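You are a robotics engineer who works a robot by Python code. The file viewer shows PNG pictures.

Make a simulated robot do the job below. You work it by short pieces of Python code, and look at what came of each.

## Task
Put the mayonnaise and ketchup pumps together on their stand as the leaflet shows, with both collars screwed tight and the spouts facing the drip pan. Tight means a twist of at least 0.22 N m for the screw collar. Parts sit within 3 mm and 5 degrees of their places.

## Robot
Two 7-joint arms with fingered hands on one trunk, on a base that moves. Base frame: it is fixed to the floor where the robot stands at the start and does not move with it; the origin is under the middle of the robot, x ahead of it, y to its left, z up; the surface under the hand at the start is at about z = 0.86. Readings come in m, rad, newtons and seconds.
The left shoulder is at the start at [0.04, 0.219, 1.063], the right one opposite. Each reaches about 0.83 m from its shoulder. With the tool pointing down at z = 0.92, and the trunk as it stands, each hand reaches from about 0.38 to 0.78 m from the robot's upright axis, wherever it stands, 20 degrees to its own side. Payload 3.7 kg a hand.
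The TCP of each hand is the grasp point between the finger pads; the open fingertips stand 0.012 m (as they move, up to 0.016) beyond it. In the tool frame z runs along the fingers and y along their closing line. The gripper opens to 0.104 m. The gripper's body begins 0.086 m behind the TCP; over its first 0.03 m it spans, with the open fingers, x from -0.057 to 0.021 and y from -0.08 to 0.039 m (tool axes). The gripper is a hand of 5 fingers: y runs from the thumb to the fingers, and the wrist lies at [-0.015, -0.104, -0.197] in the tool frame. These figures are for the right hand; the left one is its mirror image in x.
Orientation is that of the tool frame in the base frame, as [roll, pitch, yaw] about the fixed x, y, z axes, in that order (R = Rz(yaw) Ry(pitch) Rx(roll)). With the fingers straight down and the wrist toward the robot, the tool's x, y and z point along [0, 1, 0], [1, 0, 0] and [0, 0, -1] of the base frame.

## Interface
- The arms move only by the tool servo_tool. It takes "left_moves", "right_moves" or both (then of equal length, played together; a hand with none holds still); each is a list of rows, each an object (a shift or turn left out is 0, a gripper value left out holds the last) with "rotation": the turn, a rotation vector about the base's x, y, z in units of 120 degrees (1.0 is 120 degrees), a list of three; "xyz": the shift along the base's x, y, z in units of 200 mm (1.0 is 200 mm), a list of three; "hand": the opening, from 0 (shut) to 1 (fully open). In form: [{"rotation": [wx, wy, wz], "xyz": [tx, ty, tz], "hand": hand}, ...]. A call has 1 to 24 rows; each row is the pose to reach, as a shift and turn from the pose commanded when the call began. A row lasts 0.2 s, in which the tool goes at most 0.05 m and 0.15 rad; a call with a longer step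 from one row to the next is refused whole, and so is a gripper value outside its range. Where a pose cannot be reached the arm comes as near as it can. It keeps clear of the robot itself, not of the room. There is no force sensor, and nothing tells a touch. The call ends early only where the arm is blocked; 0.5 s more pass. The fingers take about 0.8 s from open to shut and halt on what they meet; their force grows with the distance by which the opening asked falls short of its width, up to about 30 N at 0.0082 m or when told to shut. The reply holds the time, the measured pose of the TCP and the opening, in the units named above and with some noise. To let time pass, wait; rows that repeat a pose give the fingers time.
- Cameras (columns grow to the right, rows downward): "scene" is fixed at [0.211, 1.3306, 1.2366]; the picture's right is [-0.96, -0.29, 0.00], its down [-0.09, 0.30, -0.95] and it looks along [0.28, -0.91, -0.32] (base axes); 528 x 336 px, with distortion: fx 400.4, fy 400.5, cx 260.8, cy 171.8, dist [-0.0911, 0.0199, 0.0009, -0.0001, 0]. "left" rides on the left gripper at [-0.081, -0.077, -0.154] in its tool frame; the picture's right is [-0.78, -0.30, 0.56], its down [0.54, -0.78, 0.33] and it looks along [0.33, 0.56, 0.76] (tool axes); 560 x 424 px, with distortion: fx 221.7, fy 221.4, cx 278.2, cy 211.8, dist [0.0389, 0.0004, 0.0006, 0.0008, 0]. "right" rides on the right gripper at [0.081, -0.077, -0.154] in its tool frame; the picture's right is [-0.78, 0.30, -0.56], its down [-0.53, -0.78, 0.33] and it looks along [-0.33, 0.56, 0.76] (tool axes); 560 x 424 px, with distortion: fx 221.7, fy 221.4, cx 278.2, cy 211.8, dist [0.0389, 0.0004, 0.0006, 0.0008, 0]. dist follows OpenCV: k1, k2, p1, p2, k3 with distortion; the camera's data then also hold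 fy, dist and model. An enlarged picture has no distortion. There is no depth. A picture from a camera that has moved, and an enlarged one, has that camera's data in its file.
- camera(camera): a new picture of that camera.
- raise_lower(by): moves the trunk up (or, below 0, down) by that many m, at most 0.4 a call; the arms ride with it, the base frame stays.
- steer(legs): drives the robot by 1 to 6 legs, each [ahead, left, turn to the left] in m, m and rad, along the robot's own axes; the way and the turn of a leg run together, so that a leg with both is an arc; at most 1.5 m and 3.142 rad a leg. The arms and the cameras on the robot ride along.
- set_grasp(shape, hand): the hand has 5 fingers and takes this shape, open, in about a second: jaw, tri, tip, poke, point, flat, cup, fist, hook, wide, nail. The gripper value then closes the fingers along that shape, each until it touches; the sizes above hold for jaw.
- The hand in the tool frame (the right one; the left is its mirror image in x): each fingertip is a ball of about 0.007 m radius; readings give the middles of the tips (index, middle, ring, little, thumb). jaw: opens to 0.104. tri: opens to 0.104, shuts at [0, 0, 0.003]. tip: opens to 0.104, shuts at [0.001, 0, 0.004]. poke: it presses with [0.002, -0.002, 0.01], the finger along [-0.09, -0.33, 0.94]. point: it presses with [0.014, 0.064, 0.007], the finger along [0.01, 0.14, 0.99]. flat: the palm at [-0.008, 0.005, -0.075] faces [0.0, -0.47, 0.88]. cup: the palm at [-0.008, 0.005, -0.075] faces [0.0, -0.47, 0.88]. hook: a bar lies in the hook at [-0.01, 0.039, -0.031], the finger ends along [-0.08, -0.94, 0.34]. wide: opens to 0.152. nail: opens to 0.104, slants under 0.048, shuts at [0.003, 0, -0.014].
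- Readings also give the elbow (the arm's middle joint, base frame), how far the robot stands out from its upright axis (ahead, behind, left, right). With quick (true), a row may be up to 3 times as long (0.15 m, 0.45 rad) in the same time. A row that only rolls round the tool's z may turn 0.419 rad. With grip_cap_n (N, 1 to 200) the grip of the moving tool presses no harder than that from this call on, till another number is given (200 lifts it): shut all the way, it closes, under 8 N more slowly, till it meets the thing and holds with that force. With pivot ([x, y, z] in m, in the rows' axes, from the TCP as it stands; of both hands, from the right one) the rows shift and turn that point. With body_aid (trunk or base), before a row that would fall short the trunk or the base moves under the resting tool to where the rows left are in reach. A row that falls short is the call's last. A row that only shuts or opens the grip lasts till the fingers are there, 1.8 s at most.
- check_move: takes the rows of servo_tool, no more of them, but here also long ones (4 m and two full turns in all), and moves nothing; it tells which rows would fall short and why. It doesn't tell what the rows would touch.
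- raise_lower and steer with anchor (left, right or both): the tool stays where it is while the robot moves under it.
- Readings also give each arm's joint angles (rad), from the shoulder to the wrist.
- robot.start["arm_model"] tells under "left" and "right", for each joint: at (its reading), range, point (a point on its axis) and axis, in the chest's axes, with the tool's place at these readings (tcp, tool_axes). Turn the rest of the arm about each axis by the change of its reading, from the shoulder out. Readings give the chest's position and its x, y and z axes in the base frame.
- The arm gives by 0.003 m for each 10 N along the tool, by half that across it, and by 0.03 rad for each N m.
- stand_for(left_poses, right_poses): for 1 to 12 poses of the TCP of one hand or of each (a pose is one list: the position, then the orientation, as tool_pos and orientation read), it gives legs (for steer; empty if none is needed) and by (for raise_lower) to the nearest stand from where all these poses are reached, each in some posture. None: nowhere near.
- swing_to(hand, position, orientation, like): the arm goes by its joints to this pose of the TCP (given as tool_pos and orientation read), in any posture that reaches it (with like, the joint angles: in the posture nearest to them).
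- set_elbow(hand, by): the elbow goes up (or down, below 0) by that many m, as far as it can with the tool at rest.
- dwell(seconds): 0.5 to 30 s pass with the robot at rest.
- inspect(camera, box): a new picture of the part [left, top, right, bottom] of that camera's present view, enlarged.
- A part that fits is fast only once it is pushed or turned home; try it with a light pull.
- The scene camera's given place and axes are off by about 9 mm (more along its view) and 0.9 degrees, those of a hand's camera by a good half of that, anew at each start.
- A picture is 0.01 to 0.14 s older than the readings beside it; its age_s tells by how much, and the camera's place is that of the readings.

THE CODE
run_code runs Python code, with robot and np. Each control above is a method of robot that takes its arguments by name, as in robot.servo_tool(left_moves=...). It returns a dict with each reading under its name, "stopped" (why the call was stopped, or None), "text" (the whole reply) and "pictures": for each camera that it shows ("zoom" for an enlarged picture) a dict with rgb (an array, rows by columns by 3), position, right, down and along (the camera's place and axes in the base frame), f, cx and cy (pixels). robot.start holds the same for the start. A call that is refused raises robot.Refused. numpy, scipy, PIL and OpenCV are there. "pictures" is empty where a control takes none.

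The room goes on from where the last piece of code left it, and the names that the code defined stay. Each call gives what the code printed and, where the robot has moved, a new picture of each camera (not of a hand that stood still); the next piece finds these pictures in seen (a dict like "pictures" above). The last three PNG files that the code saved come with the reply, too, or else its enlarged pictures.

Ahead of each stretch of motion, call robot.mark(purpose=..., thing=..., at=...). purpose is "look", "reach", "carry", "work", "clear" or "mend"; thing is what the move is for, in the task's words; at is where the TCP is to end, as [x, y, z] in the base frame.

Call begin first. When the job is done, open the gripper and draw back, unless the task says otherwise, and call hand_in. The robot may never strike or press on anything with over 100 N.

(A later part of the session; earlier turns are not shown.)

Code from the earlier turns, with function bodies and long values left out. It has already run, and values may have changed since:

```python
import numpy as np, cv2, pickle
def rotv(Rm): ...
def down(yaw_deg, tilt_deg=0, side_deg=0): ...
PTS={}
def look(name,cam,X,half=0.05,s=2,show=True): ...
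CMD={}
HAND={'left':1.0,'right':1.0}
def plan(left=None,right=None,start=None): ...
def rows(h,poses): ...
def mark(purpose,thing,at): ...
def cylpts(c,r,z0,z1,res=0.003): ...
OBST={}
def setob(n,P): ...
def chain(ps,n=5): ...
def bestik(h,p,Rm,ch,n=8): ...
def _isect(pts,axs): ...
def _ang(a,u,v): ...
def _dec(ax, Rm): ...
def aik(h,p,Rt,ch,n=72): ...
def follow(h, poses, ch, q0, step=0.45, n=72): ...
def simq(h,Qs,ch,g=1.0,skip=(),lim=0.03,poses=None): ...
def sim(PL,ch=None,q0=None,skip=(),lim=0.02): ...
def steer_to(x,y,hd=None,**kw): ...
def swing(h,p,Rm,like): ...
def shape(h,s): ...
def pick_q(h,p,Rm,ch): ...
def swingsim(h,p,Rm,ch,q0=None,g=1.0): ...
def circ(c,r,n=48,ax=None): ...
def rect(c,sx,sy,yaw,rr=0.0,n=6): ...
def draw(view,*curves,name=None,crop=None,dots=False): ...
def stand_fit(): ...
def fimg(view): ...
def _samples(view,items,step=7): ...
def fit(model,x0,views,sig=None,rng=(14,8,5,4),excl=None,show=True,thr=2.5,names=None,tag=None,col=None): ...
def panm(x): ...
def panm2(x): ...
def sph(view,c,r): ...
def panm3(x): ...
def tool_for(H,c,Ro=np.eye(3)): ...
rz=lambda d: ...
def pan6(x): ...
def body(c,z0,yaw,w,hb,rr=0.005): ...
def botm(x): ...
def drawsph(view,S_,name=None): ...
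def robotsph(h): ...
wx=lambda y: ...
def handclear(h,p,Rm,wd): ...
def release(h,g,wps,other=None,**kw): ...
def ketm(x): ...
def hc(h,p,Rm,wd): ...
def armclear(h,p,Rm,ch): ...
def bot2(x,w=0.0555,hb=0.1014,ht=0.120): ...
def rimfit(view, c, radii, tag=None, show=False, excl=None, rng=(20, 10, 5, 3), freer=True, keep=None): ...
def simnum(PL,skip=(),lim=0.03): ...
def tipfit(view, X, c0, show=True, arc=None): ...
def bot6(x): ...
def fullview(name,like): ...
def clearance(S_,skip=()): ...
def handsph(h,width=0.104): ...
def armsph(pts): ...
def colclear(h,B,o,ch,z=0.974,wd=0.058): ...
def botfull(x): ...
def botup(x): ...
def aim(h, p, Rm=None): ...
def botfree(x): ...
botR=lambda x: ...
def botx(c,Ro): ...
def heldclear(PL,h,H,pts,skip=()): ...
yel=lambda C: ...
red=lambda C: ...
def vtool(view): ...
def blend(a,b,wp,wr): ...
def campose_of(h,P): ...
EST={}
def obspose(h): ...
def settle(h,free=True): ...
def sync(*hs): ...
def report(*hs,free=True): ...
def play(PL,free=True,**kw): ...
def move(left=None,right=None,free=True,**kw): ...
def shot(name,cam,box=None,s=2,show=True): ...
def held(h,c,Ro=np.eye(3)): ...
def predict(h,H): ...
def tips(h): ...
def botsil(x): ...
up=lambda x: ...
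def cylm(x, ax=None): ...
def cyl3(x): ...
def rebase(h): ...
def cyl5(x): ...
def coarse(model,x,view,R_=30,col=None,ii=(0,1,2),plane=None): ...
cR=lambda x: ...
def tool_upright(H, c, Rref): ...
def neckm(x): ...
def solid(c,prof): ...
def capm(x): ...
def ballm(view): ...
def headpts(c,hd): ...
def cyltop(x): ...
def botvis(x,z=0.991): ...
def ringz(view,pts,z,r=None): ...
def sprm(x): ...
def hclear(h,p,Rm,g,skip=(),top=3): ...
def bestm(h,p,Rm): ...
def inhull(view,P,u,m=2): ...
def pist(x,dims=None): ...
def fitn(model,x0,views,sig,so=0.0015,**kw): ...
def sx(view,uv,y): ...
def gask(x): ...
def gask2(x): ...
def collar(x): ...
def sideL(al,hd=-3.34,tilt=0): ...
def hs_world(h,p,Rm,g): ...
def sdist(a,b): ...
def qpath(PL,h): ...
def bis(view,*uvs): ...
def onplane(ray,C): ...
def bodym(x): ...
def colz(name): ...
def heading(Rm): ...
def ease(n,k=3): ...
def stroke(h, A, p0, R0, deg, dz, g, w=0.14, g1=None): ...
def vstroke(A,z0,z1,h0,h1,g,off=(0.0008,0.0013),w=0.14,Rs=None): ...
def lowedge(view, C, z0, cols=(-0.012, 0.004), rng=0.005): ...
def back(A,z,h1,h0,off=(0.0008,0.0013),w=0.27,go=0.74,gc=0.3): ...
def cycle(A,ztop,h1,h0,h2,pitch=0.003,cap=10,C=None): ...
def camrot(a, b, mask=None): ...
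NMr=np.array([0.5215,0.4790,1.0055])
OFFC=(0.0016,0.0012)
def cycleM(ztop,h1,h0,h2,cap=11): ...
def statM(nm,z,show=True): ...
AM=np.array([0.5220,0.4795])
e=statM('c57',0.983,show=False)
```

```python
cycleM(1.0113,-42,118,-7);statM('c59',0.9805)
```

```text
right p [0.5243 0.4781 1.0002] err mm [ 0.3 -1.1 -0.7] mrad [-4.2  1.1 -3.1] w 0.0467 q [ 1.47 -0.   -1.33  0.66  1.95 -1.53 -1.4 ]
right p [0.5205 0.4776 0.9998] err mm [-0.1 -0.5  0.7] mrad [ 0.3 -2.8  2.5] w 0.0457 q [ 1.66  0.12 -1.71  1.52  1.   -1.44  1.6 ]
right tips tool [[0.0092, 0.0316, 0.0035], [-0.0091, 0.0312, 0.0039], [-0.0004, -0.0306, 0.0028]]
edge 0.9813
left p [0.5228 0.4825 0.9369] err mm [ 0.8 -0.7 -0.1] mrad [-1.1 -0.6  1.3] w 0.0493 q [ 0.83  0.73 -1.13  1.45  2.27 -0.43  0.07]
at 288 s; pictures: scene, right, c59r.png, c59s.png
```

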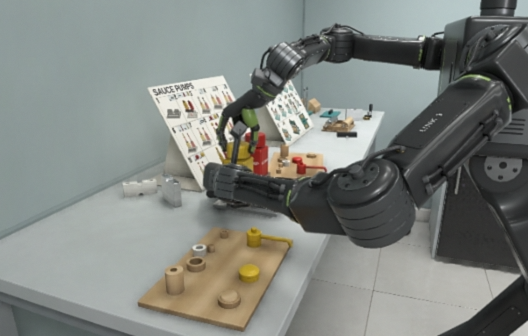

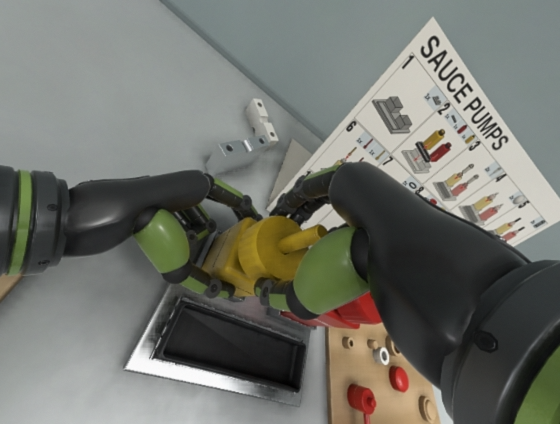

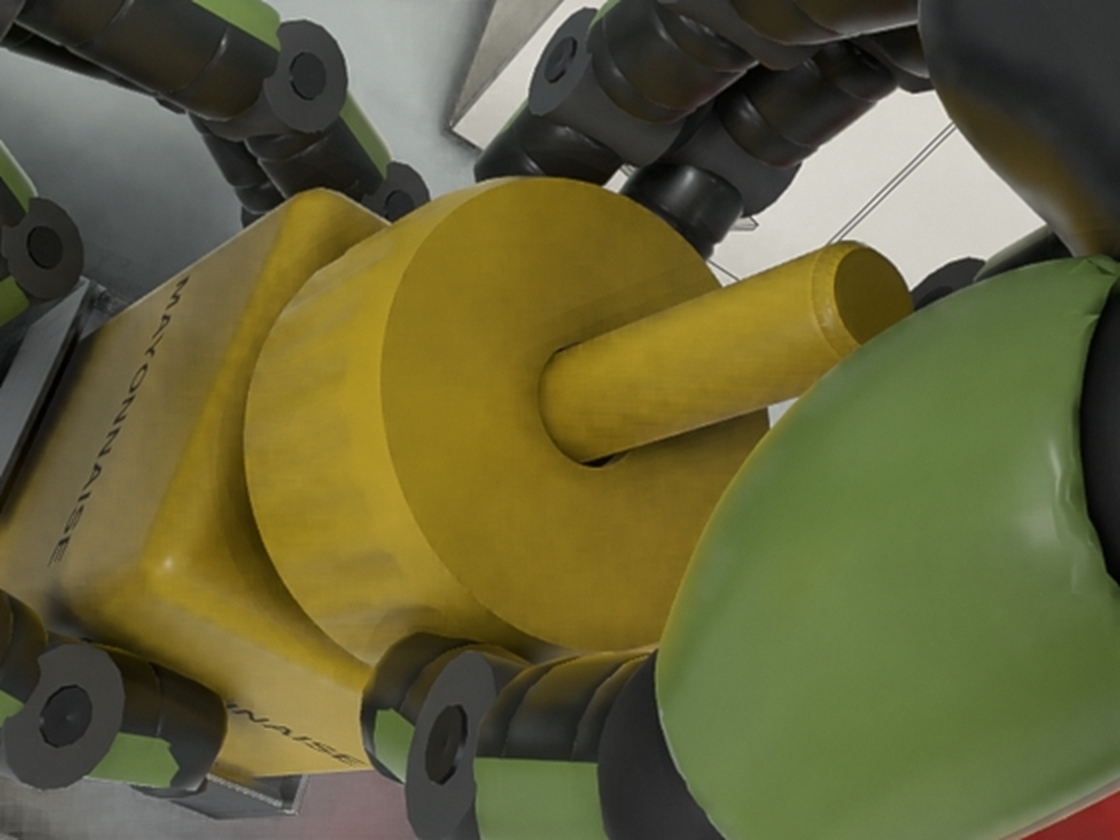

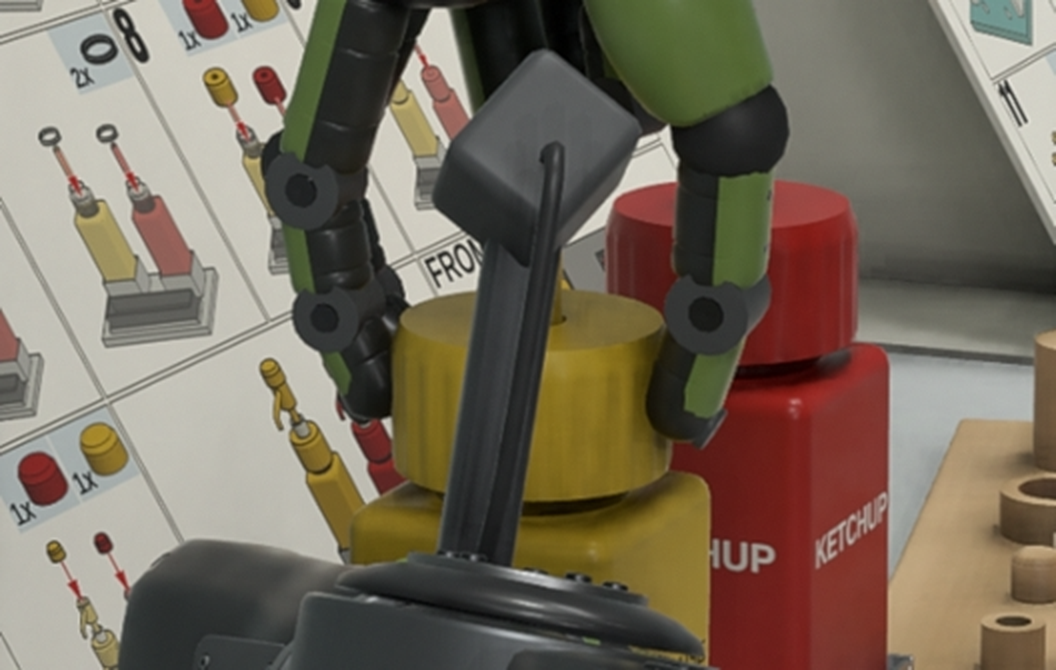

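```python
pR,RR=CMD['right']
rr=[(pR,RR,0.3)]+vstroke(AM,pR[2],pR[2],-7,-21,0.3,off=OFFC,w=0.06)
play({'right':rr},free=False,grip_cap_n=16);statM('c60',0.9805)
```

```text
right p [0.5203 0.4792 0.999 ] err mm [ 0.   0.7 -0.1] mrad [-4.9 -1.3 10.1] w 0.0447 q [ 1.65  0.04 -1.71  1.42  1.03 -1.57  1.78]
right tips tool [[0.0087, 0.0292, 0.0039], [-0.0083, 0.0314, 0.0036], [-0.0021, -0.0295, 0.0032]]
edge 0.9815
left p [0.5228 0.4823 0.9368] err mm [ 0.9 -0.9 -0.1] mrad [-0.9 -0.4  1.3] w 0.0493 q [ 0.82  0.72 -1.13  1.45  2.27 -0.43  0.07]
at 290 s; pictures: scene, right, c60r.png, c60s.png
```

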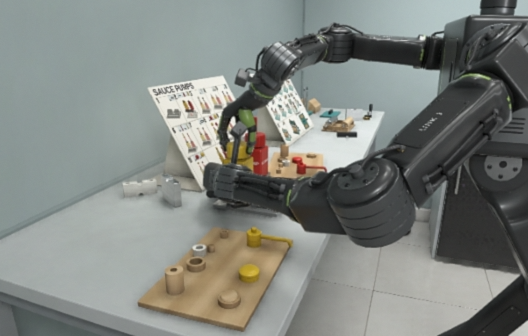

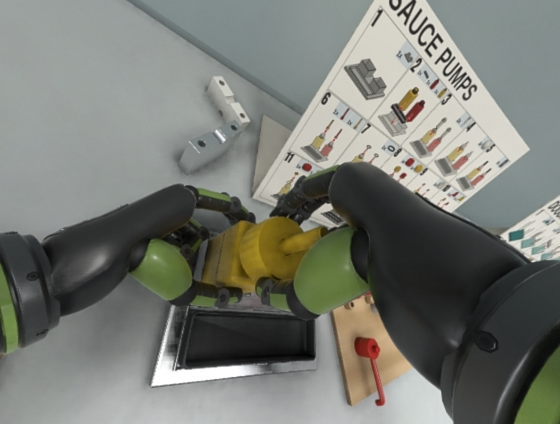

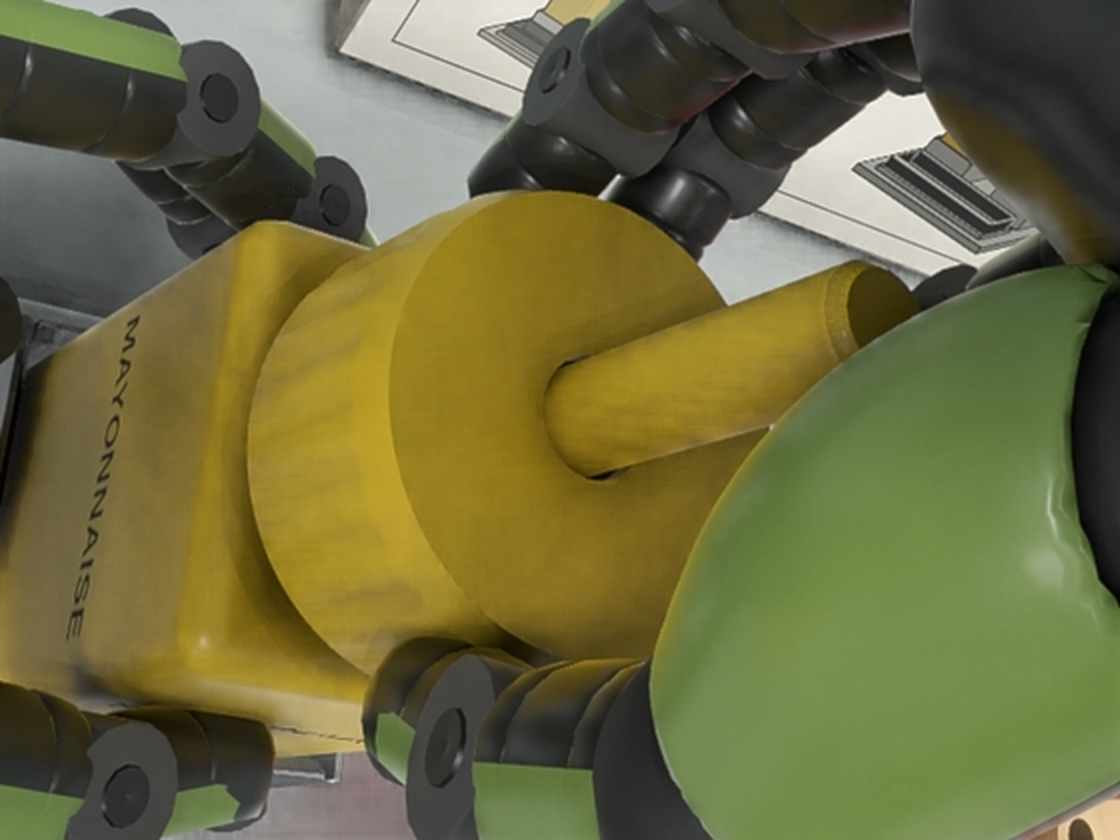

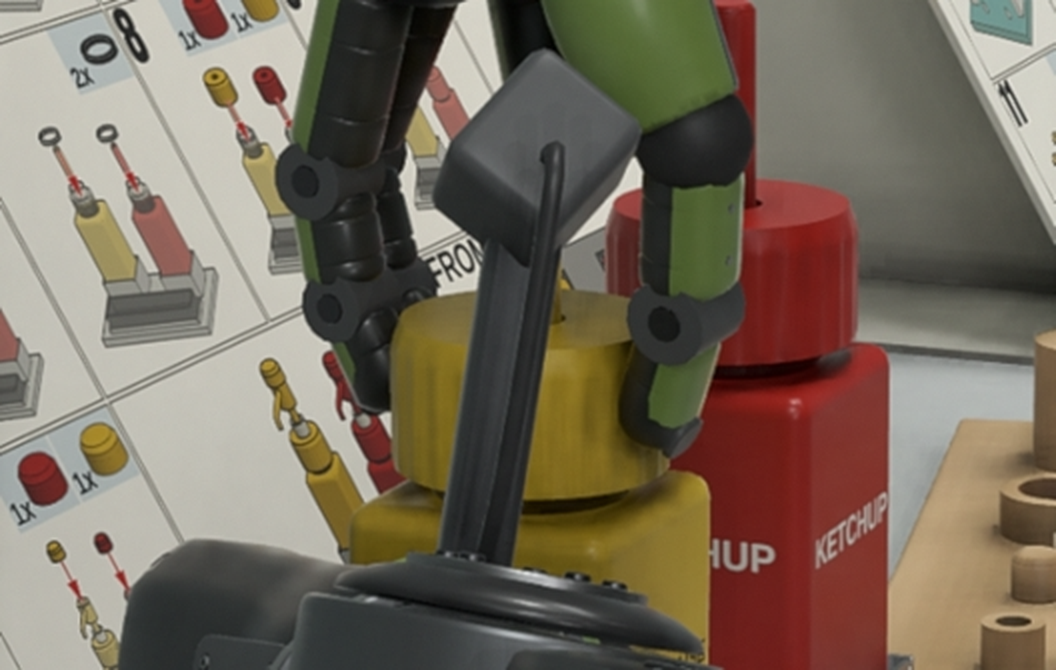

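```python
pR,RR=CMD['right']
play({'right':vstroke(AM,pR[2],pR[2],-21,-27,0.3,off=OFFC,w=0.06)},free=False);tips('right')
look('c61s0','scene',NMr,0.04,show=False)
shot('t0','right',show=False)
pR,RR=CMD['right']
mark('clear','yellow screw collar',pR+[0,0,0.075])
play({'right':[(pR,RR,0.68)]},free=False)
shot('t1','right');camrot('t0','t1');statM('c61',0.9805)
```

```text
right p [0.521  0.48   0.9997] err mm [0.8 1.4 0.6] mrad [ 0.  -3.6 17.3] w 0.0445 q [ 1.64  0.   -1.7   1.38  1.04 -1.63  1.85]
right tips tool [[0.0087, 0.0292, 0.0039], [-0.0083, 0.0314, 0.0036], [0.0002, -0.03, 0.0036]]
right p [0.519  0.4784 0.9984] err mm [-1.2 -0.2 -0.6] mrad [-3.   1.8 -2. ] w 0.0707 q [ 1.64 -0.   -1.7   1.37  1.05 -1.64  1.86]
camera turn mrad [ -2.8   6.7 -18.6] shift mm [ 1.9 -0.9 -0.7] n 35 rms px 5.35
right tips tool [[0.0084, 0.0429, 0.0036], [-0.0095, 0.0425, 0.0044], [-0.0001, -0.0428, 0.0027]]
edge 0.9804
left p [0.5228 0.4828 0.9367] err mm [ 0.9 -0.4 -0.2] mrad [-0.9 -0.3  1.8] w 0.0493 q [ 0.82  0.72 -1.13  1.45  2.28 -0.44  0.07]
at 292 s; pictures: scene, right, t1.png, c61r.png, c61s.png
```

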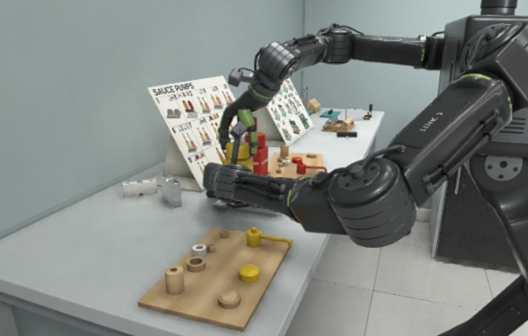

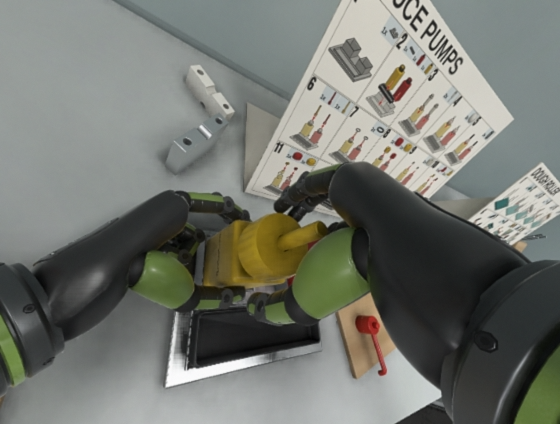

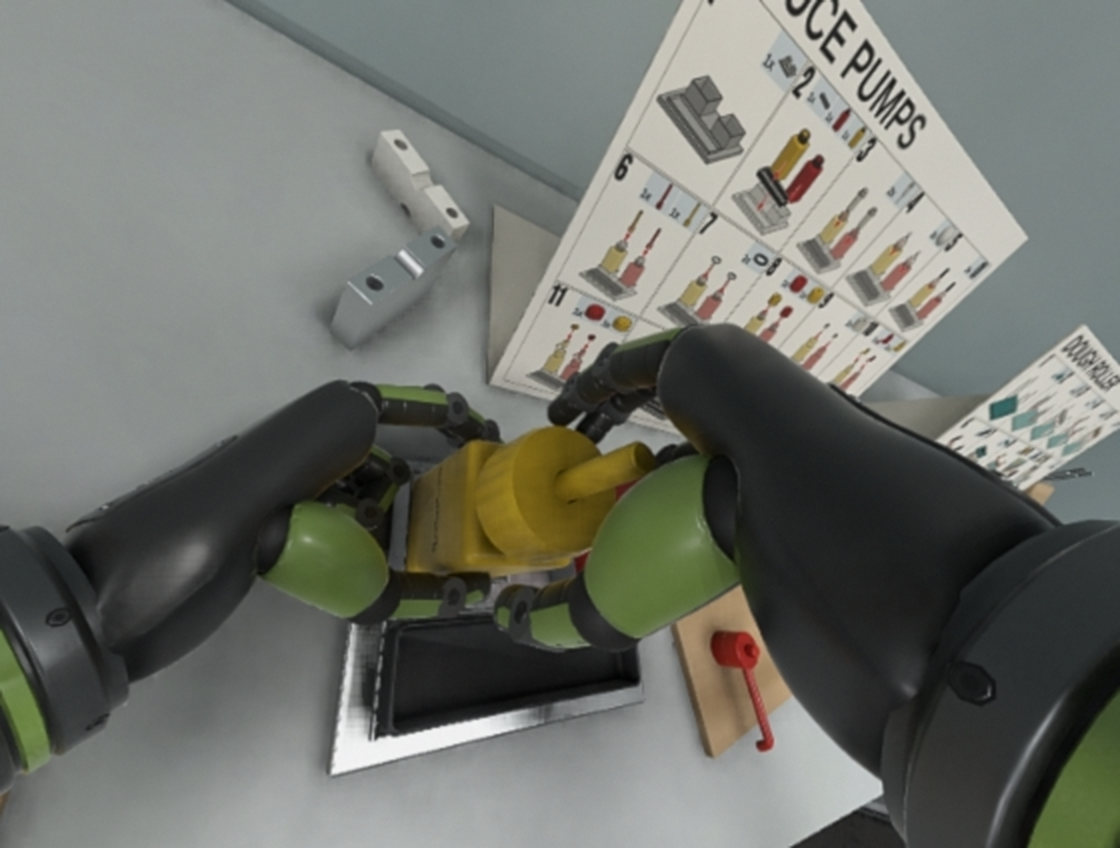

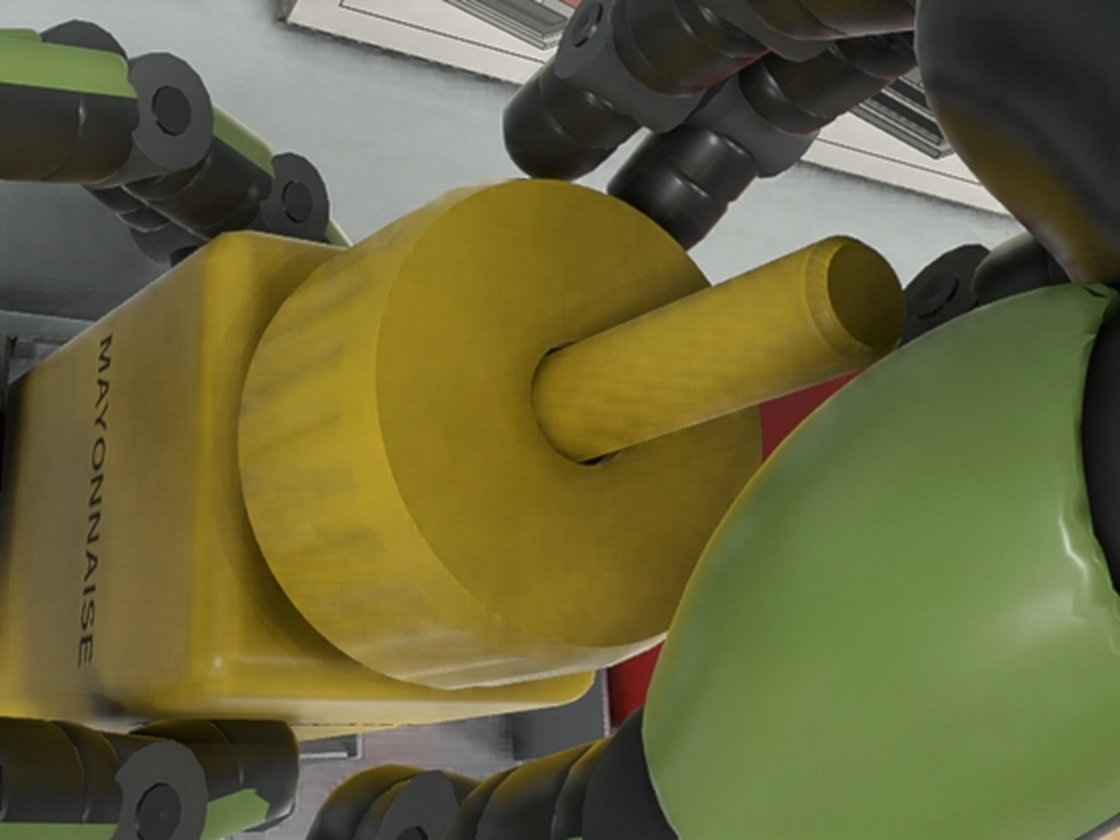

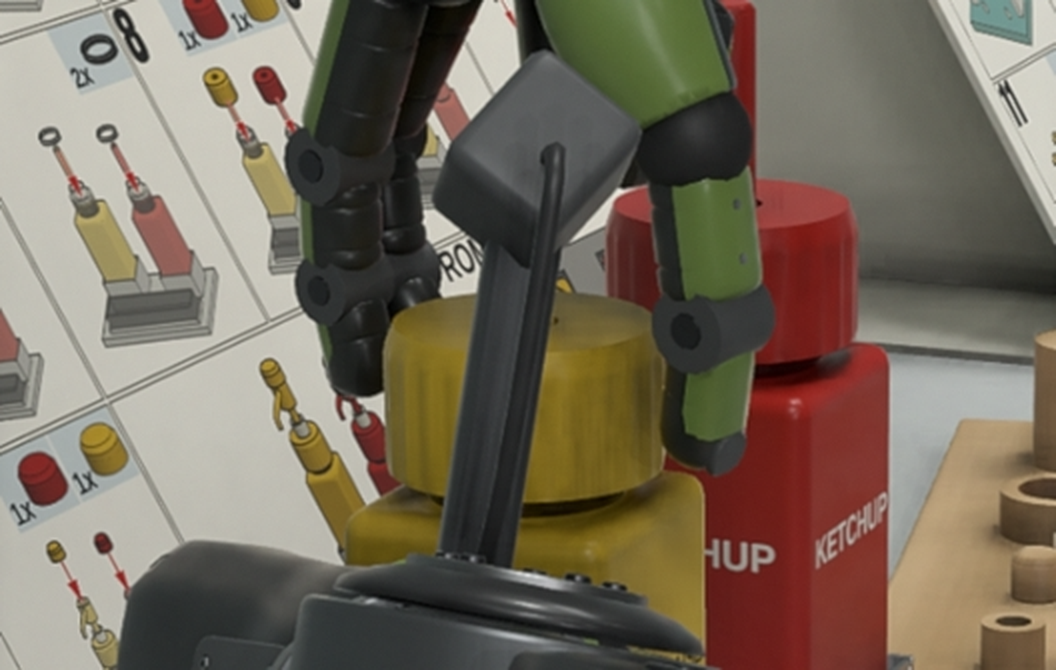

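```python
import inspect as _i
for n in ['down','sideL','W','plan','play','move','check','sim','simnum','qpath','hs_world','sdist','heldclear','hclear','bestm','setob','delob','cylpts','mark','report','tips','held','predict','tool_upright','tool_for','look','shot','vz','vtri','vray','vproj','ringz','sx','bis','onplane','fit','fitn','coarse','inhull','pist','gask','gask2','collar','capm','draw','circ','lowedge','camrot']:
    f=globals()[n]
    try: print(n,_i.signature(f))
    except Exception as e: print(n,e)
print({k:np.round(v,4) for k,v in PTS.items()})
print(CMD['left'][0],CMD['right'][0],HAND)
from PIL import Image
for c in ['scene','left','right']:
    r=robot.camera(camera=c)
    Image.fromarray(r['pictures'][c]['rgb']).resize((r['pictures'][c]['rgb'].shape[1]*2,r['pictures'][c]['rgb'].shape[0]*2),Image.LANCZOS).save(f'/tmp/now_{c}.png')
```

```text
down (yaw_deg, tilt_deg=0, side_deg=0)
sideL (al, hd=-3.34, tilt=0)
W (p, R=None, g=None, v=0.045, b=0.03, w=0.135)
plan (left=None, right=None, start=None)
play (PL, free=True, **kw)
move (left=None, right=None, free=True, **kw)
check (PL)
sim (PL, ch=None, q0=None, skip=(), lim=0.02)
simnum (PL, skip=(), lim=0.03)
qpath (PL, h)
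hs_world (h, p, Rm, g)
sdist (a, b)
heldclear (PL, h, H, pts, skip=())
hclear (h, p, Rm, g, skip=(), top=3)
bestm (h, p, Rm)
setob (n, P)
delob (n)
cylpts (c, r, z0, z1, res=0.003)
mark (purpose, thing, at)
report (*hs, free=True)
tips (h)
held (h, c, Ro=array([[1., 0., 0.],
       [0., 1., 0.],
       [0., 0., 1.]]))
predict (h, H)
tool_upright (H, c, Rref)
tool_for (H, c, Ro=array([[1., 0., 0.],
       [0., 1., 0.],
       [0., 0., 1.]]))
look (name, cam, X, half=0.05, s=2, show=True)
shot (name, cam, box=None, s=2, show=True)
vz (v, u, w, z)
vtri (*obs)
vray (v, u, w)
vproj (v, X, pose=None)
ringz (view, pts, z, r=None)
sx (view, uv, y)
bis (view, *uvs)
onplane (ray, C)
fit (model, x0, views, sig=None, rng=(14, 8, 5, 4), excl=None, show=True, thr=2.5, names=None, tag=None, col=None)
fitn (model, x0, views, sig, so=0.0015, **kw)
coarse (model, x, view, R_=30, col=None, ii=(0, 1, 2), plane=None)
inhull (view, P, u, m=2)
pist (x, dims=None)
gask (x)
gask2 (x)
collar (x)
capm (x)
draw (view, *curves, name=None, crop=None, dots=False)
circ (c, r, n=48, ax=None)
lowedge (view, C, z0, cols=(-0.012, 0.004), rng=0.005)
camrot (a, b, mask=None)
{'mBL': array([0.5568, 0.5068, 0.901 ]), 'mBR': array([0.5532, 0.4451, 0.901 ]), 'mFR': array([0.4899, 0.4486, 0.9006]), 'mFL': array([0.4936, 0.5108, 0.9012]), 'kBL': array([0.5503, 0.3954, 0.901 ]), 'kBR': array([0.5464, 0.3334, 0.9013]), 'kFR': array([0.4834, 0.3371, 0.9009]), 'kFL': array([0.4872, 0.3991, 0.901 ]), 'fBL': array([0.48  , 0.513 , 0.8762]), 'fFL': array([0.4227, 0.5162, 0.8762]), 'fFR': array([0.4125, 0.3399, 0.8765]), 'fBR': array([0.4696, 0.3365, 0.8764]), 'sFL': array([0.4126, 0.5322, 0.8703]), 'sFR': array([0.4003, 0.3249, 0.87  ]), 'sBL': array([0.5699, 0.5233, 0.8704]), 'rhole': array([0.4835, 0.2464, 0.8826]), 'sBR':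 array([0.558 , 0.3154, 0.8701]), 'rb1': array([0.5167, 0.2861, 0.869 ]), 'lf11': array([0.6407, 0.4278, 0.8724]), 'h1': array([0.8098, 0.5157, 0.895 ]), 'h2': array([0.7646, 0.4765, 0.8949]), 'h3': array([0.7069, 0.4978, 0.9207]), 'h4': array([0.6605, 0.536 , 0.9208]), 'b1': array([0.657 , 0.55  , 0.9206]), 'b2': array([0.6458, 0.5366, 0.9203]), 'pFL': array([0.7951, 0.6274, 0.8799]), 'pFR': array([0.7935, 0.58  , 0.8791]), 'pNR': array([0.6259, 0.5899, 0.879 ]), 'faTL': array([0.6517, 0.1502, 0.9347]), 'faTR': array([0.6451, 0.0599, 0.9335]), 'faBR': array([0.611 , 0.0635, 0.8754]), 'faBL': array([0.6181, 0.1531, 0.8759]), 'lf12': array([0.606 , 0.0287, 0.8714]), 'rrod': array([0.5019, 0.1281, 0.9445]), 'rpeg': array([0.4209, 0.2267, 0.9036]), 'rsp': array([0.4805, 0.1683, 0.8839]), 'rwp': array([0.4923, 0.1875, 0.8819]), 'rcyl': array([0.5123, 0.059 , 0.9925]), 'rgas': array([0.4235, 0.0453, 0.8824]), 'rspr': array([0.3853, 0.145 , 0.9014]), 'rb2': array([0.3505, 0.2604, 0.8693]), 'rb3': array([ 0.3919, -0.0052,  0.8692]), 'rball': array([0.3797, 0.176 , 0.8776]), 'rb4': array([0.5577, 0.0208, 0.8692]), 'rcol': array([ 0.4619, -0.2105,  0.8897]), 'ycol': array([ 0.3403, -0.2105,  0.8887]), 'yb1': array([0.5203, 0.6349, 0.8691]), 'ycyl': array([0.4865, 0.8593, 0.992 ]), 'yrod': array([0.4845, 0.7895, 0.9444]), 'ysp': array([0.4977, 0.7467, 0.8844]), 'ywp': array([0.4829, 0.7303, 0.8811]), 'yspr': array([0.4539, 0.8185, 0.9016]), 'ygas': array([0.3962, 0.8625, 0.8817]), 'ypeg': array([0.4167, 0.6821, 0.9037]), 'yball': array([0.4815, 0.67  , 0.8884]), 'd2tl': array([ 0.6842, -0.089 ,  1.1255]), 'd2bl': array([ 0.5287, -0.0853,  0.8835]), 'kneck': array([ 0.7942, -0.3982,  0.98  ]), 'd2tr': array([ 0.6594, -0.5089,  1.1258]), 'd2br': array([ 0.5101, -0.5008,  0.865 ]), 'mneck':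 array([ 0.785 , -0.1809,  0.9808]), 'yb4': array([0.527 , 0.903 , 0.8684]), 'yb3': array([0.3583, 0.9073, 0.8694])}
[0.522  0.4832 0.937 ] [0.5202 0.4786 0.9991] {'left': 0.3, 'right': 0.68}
at 292 s; pictures: now_scene.png, now_left.png, now_right.png
```

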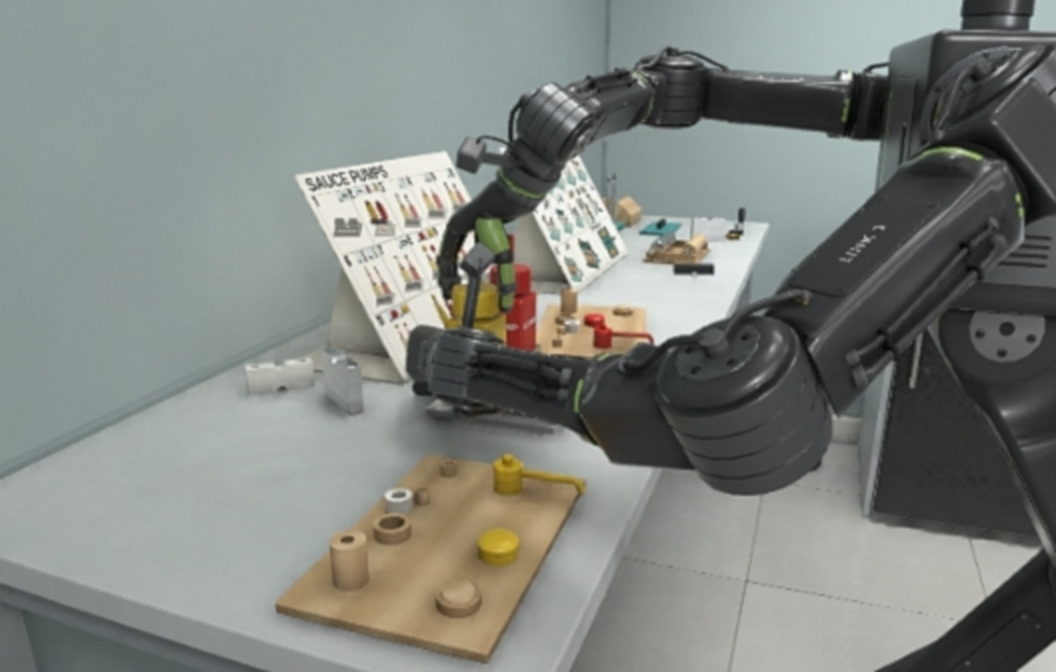

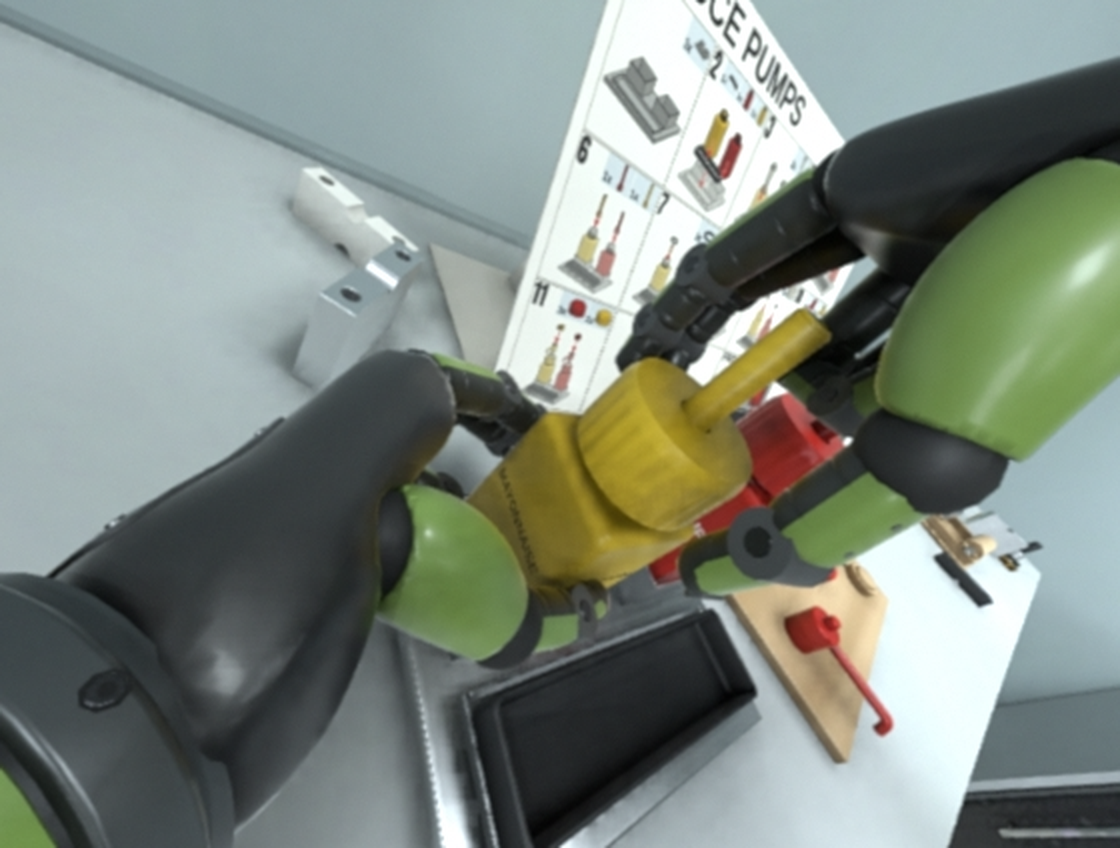

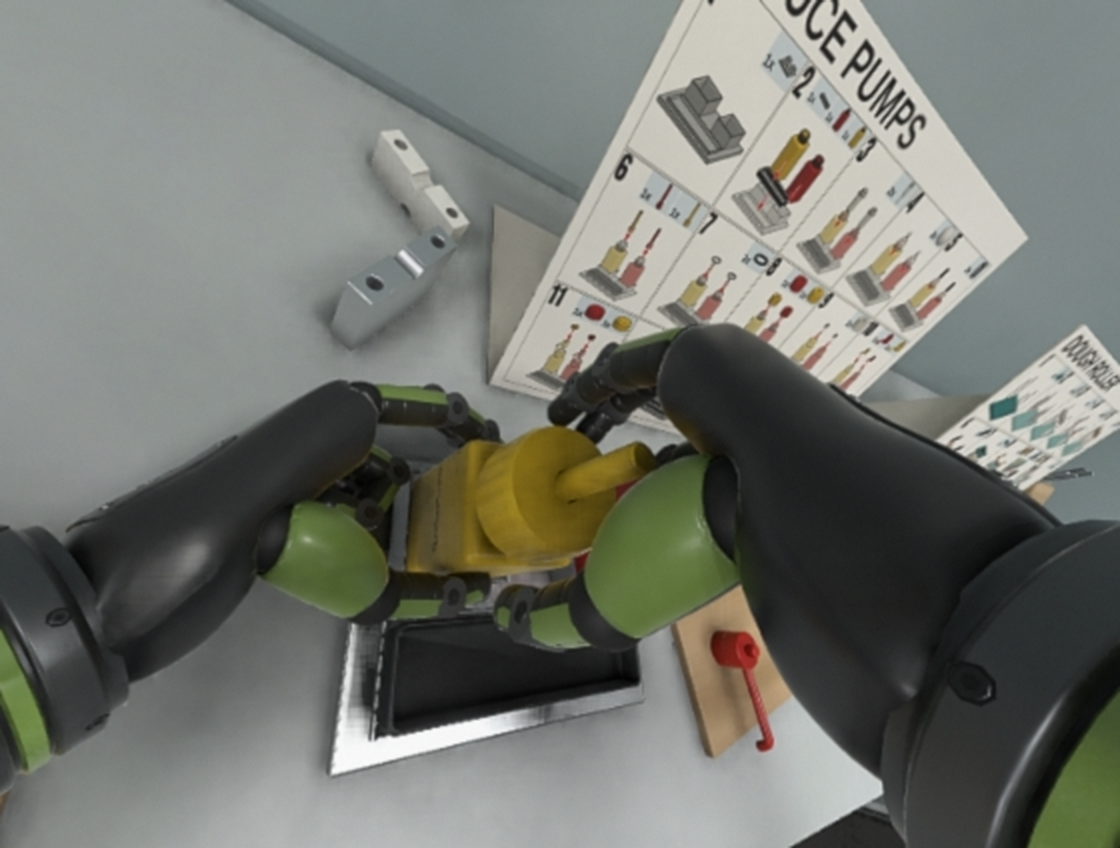

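```python
def zs(cam,box,fn,s=2):
    r=robot.inspect(camera=cam,box=box); a=r['pictures']['zoom']['rgb']
    Image.fromarray(a).resize((a.shape[1]*s,a.shape[0]*s),Image.LANCZOS).save(fn)
zs('right',[365,130,455,200],'/tmp/z1.png')
zs('left',[245,135,335,205],'/tmp/z2.png')
zs('scene',[180,215,300,295],'/tmp/z3.png')
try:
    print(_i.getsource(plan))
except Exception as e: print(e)
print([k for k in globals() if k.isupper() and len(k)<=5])
```

```text
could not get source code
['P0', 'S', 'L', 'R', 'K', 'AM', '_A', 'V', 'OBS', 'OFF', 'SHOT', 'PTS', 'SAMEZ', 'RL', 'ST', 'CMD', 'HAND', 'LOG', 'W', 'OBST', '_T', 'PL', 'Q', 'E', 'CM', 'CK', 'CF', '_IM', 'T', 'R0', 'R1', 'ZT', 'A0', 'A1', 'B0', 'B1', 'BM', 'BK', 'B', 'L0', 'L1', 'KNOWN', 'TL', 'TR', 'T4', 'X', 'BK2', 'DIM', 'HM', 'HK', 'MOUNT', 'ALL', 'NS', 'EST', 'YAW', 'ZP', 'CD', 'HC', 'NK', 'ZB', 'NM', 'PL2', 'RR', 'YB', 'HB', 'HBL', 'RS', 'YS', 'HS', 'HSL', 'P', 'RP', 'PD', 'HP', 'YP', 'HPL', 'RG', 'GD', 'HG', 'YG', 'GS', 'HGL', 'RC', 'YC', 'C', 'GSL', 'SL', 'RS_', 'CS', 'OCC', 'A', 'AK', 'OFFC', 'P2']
at 292 s; pictures: z1.png, z2.png, z3.png
```

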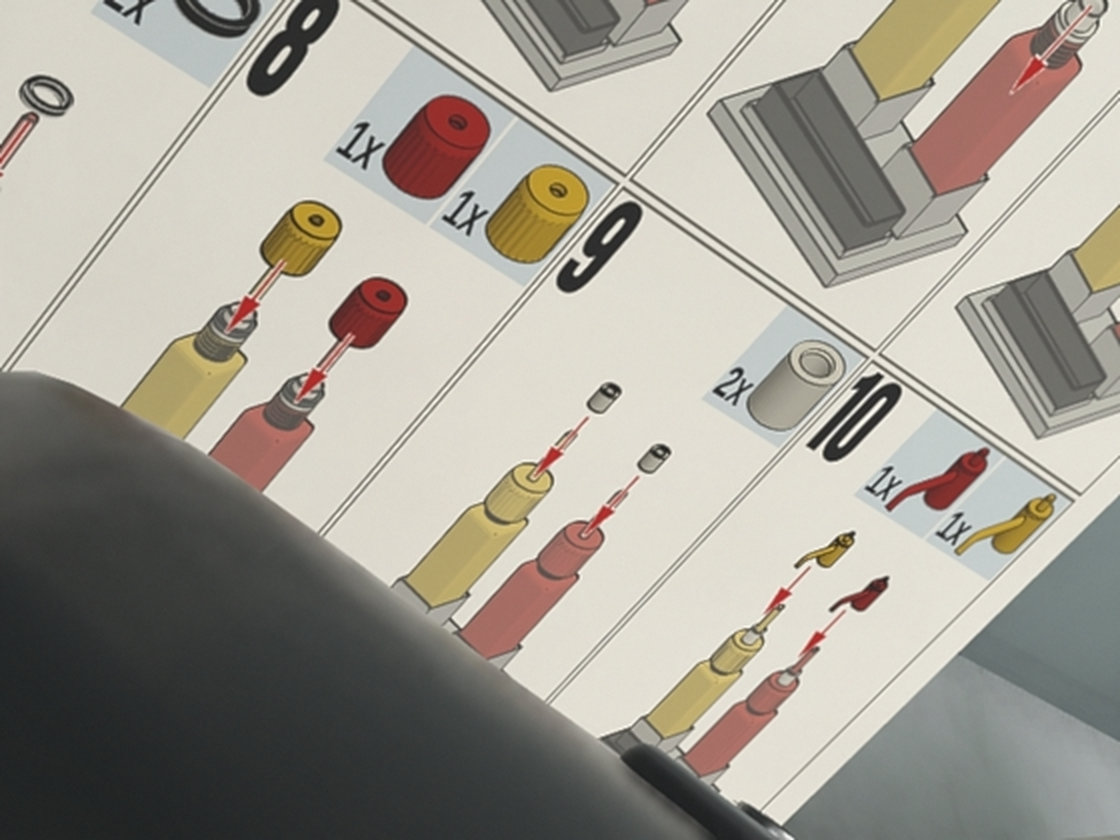

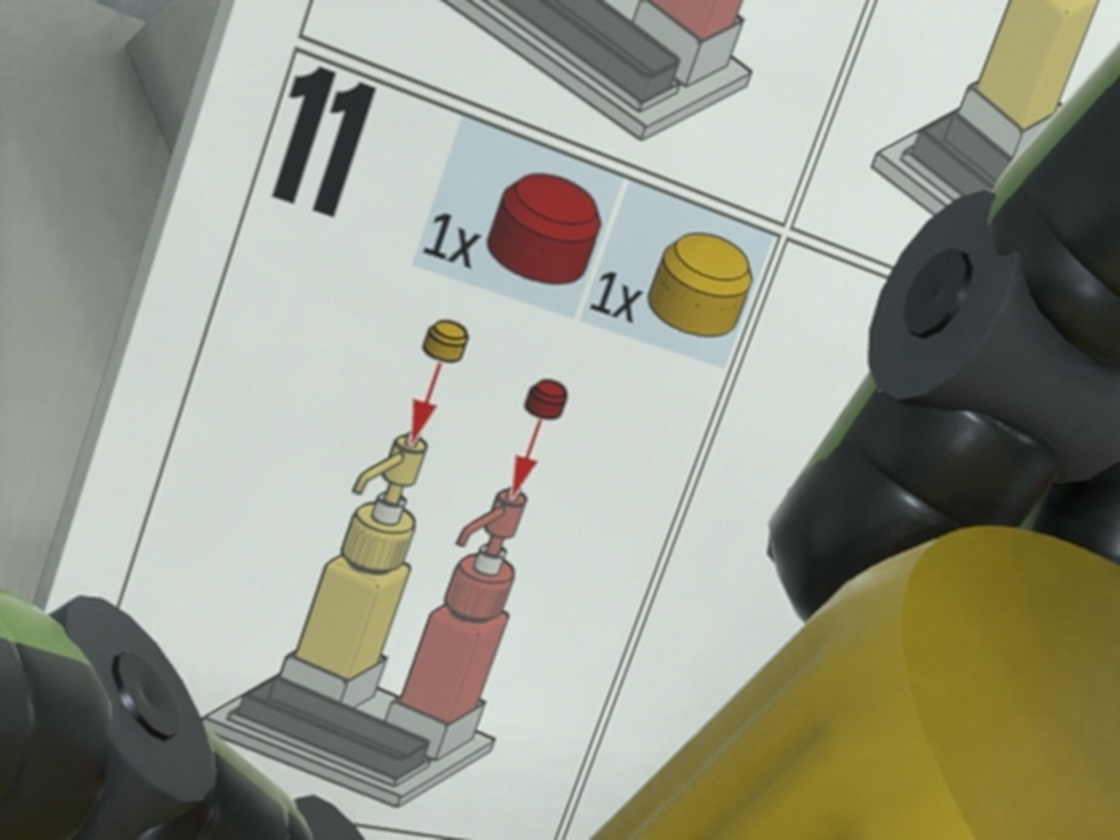

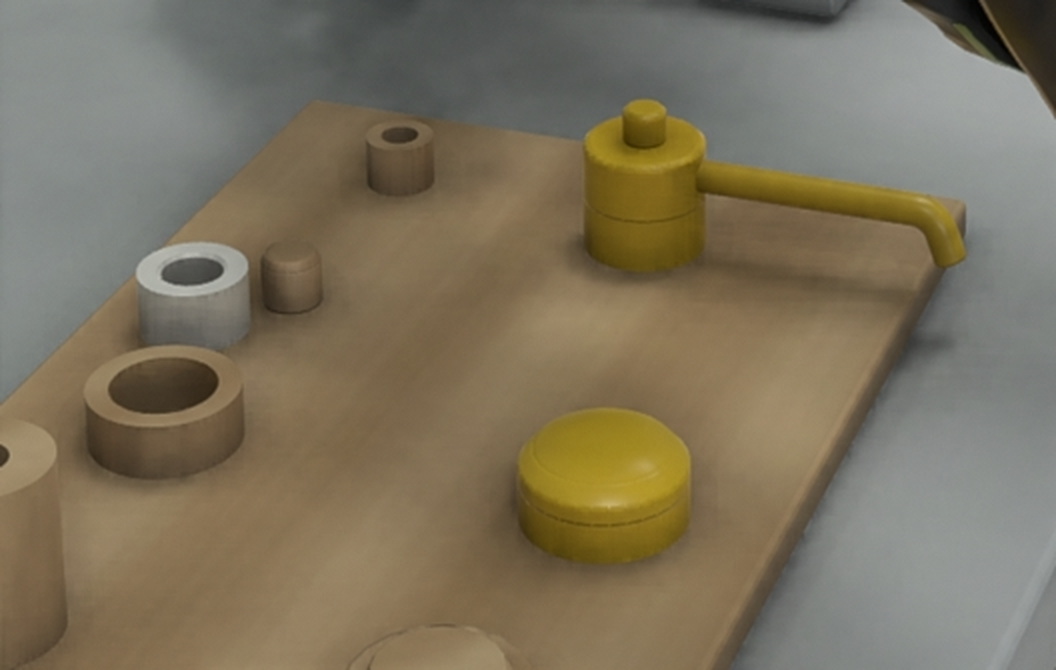

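```python
print(list(OBST.keys()))
setob('mcol',cylpts(NMr,0.0271,0.9805,1.0095))
setob('rcup',cylpts(np.array([0.503,0.128]),0.016,0.870,0.881))
setob('ycup',cylpts(np.array([0.483,0.789]),0.016,0.870,0.881))
for n in ['rwp','ywp','rsp','ysp','rhead','yhead','rcap','ycap']:
    P_=OBST[n]
    try:
        P_=P_.data if hasattr(P_,'data') and not isinstance(P_,np.ndarray) else P_
        print(n,np.round(np.min(P_,0),4),np.round(np.max(P_,0),4))
    except Exception as e: print(n,type(P_),e)
for h,c,hs in [('right',[0.4815,0.1683],range(-50,140,10)),('left',[0.497,0.7467],range(-70,40,10))]:
    for hd in hs:
        p=np.array([c[0],c[1],0.8845])
        print(h,hd,[hclear(h,p,down(hd),g,skip=('rsp','ysp','table','rboard','yboard'),top=2) for g in (0.23,0.36)],bestm(h,p,down(hd)))
```

```text
['leaf1', 'leaf2', 'blk2', 'blk1', 'mcup', 'kcup', 'rods', 'kbot', 'mbot', 'mneck', 'kneck', 'rhold', 'rhead', 'yhead', 'rcap', 'ycap', 'rsp', 'ysp', 'rwp', 'ywp', 'rbh', 'yhold', 'kcyl', 'mcyl', 'krod', 'mrod', 'kgas', 'mgas', 'kcol']
rwp [0.4859 0.181  0.87  ] [0.4988 0.1939 0.882 ]
ywp [0.4765 0.7238 0.87  ] [0.4894 0.7367 0.882 ]
rsp [0.4685 0.1563 0.87  ] [0.4925 0.1803 0.884 ]
ysp [0.4858 0.7347 0.87  ] [0.5097 0.7587 0.884 ]
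rhead [0.3386 0.2117 0.87  ] [0.4349 0.2406 0.904 ]
yhead [0.3338 0.6681 0.87  ] [0.4307 0.6961 0.904 ]
rcap [0.4389 0.1061 0.87  ] [0.4721 0.1392 0.888 ]
ycap [0.3731 0.7739 0.87  ] [0.4063 0.807  0.888 ]
right -50 [[('rcup', -0.0006), ('rwp', 0.009)], [('rcup', -0.0069), ('rwp', 0.013)]] 0.53
right -40 [[('rcup', -0.0014), ('rwp', 0.0118)], [('rcup', -0.0067), ('rwp', 0.0162)]] 0.58
right -30 [[('rcup', -0.0008), ('rwp', 0.0096)], [('rcup', -0.0051), ('rwp', 0.0153)]] 0.58
right -20 [[('rcup', 0.0012), ('rwp', 0.0064)], [('rcup', -0.0014), ('rwp', 0.0119)]] 0.56
right -10 [[('rwp', 0.0032), ('rcup', 0.0041)], [('rcup', 0.0032), ('rwp', 0.0082)]] 0.56
right 0 [[('rwp', -0.0001), ('rcup', 0.0074)], [('rwp', 0.0045), ('rcup', 0.0077)]] 0.57
right 10 [[('rwp', -0.0035), ('rcup', 0.0108)], [('rwp', 0.0007), ('rcup', 0.0124)]] 0.6
right 20 [[('rwp', -0.0065), ('rcup', 0.0144)], [('rwp', -0.0031), ('rcap', 0.012)]] 0.65
right 30 [[('rwp', -0.0066), ('rcap', 0.0118)], [('rwp', -0.0066), ('rcap', 0.0079)]] 0.7
right 40 [[('rwp', -0.0064), ('rcap', 0.0096)], [('rwp', -0.0072), ('rcap', 0.0046)]] 0.77
right 50 [[('rwp', -0.0065), ('rcap', 0.008)], [('rwp', -0.007), ('rcap', 0.0024)]] 0.85
right 60 [[('rwp', -0.0064), ('rcap', 0.0076)], [('rwp', -0.0061), ('rcap', 0.0015)]] 0.93
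right 70 [[('rwp', -0.0072), ('rcap', 0.008)], [('rwp', -0.0073), ('rcap', 0.0022)]] 0.99
right 80 [[('rwp', -0.0073), ('rcup', 0.009)], [('rwp', -0.0069), ('rcap', 0.0045)]] 0.92
right 90 [[('rwp', -0.0072), ('rcup', 0.0063)], [('rwp', -0.0076), ('rcup', 0.002)]] 0.8
right 100 [[('rwp', -0.0076), ('rcup', 0.0043)], [('rwp', -0.0044), ('rcup', -0.0012)]] 0.71
right 110 [[('rwp', -0.0054), ('rcup', 0.003)], [('rcup', -0.0034), ('rwp', -0.0007)]] 0.64
right 120 [[('rwp', -0.0018), ('rcup', 0.0027)], [('rcup', -0.0039), ('rwp', 0.0032)]] 0.57
right 130 [[('rwp', 0.0017), ('rcup', 0.0034)], [('rcup', -0.0027), ('rwp', 0.007)]] 0.48
left -70 [[('ywp', -0.0003), ('ycup', 0.0018)], [('ycup', -0.0048), ('ywp', 0.0046)]] 0.91
left -60 [[('ycup', 0.0023), ('ywp', 0.0032)], [('ycup', -0.0039), ('ywp', 0.0082)]] 0.99
left -50 [[('ycup', 0.0038), ('ywp', 0.0064)], [('ycup', -0.0012), ('ywp', 0.0117)]] 1.04
left -40 [[('ycup', 0.0062), ('ywp', 0.0094)], [('ycup', 0.0025), ('ywp', 0.0152)]] 0.95
left -30 [[('ycup', 0.009), ('ywp', 0.0117)], [('ycup', 0.0066), ('ywp', 0.0159)]] 0.87
left -20 [[('ywp', 0.0088), ('ycup', 0.0121)], [('ycup', 0.011), ('ywp', 0.0127)]] 0.8
left -10 [[('ywp', 0.0058), ('ycup', 0.0153)], [('ywp', 0.0093), ('ycup', 0.0155)]] 0.75
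left 0 [[('ywp', 0.0026), ('ycup', 0.0186)], [('ywp', 0.0056), ('ycup', 0.0199)]] 0.7
left 10 [[('ywp', -0.0006), ('ycup', 0.0194)], [('ywp', 0.002), ('ycup', 0.0236)]] 0.68
left 20 [[('ywp', -0.0038), ('ycup', 0.0158)], [('ywp', -0.0018), ('ycup', 0.0192)]] 0.67
left 30 [[('ywp', -0.0071), ('ycup', 0.0121)], [('ywp', -0.0053), ('ycup', 0.0146)]] 0.68
at 292 s; pictures: none, as the robot has not moved
```

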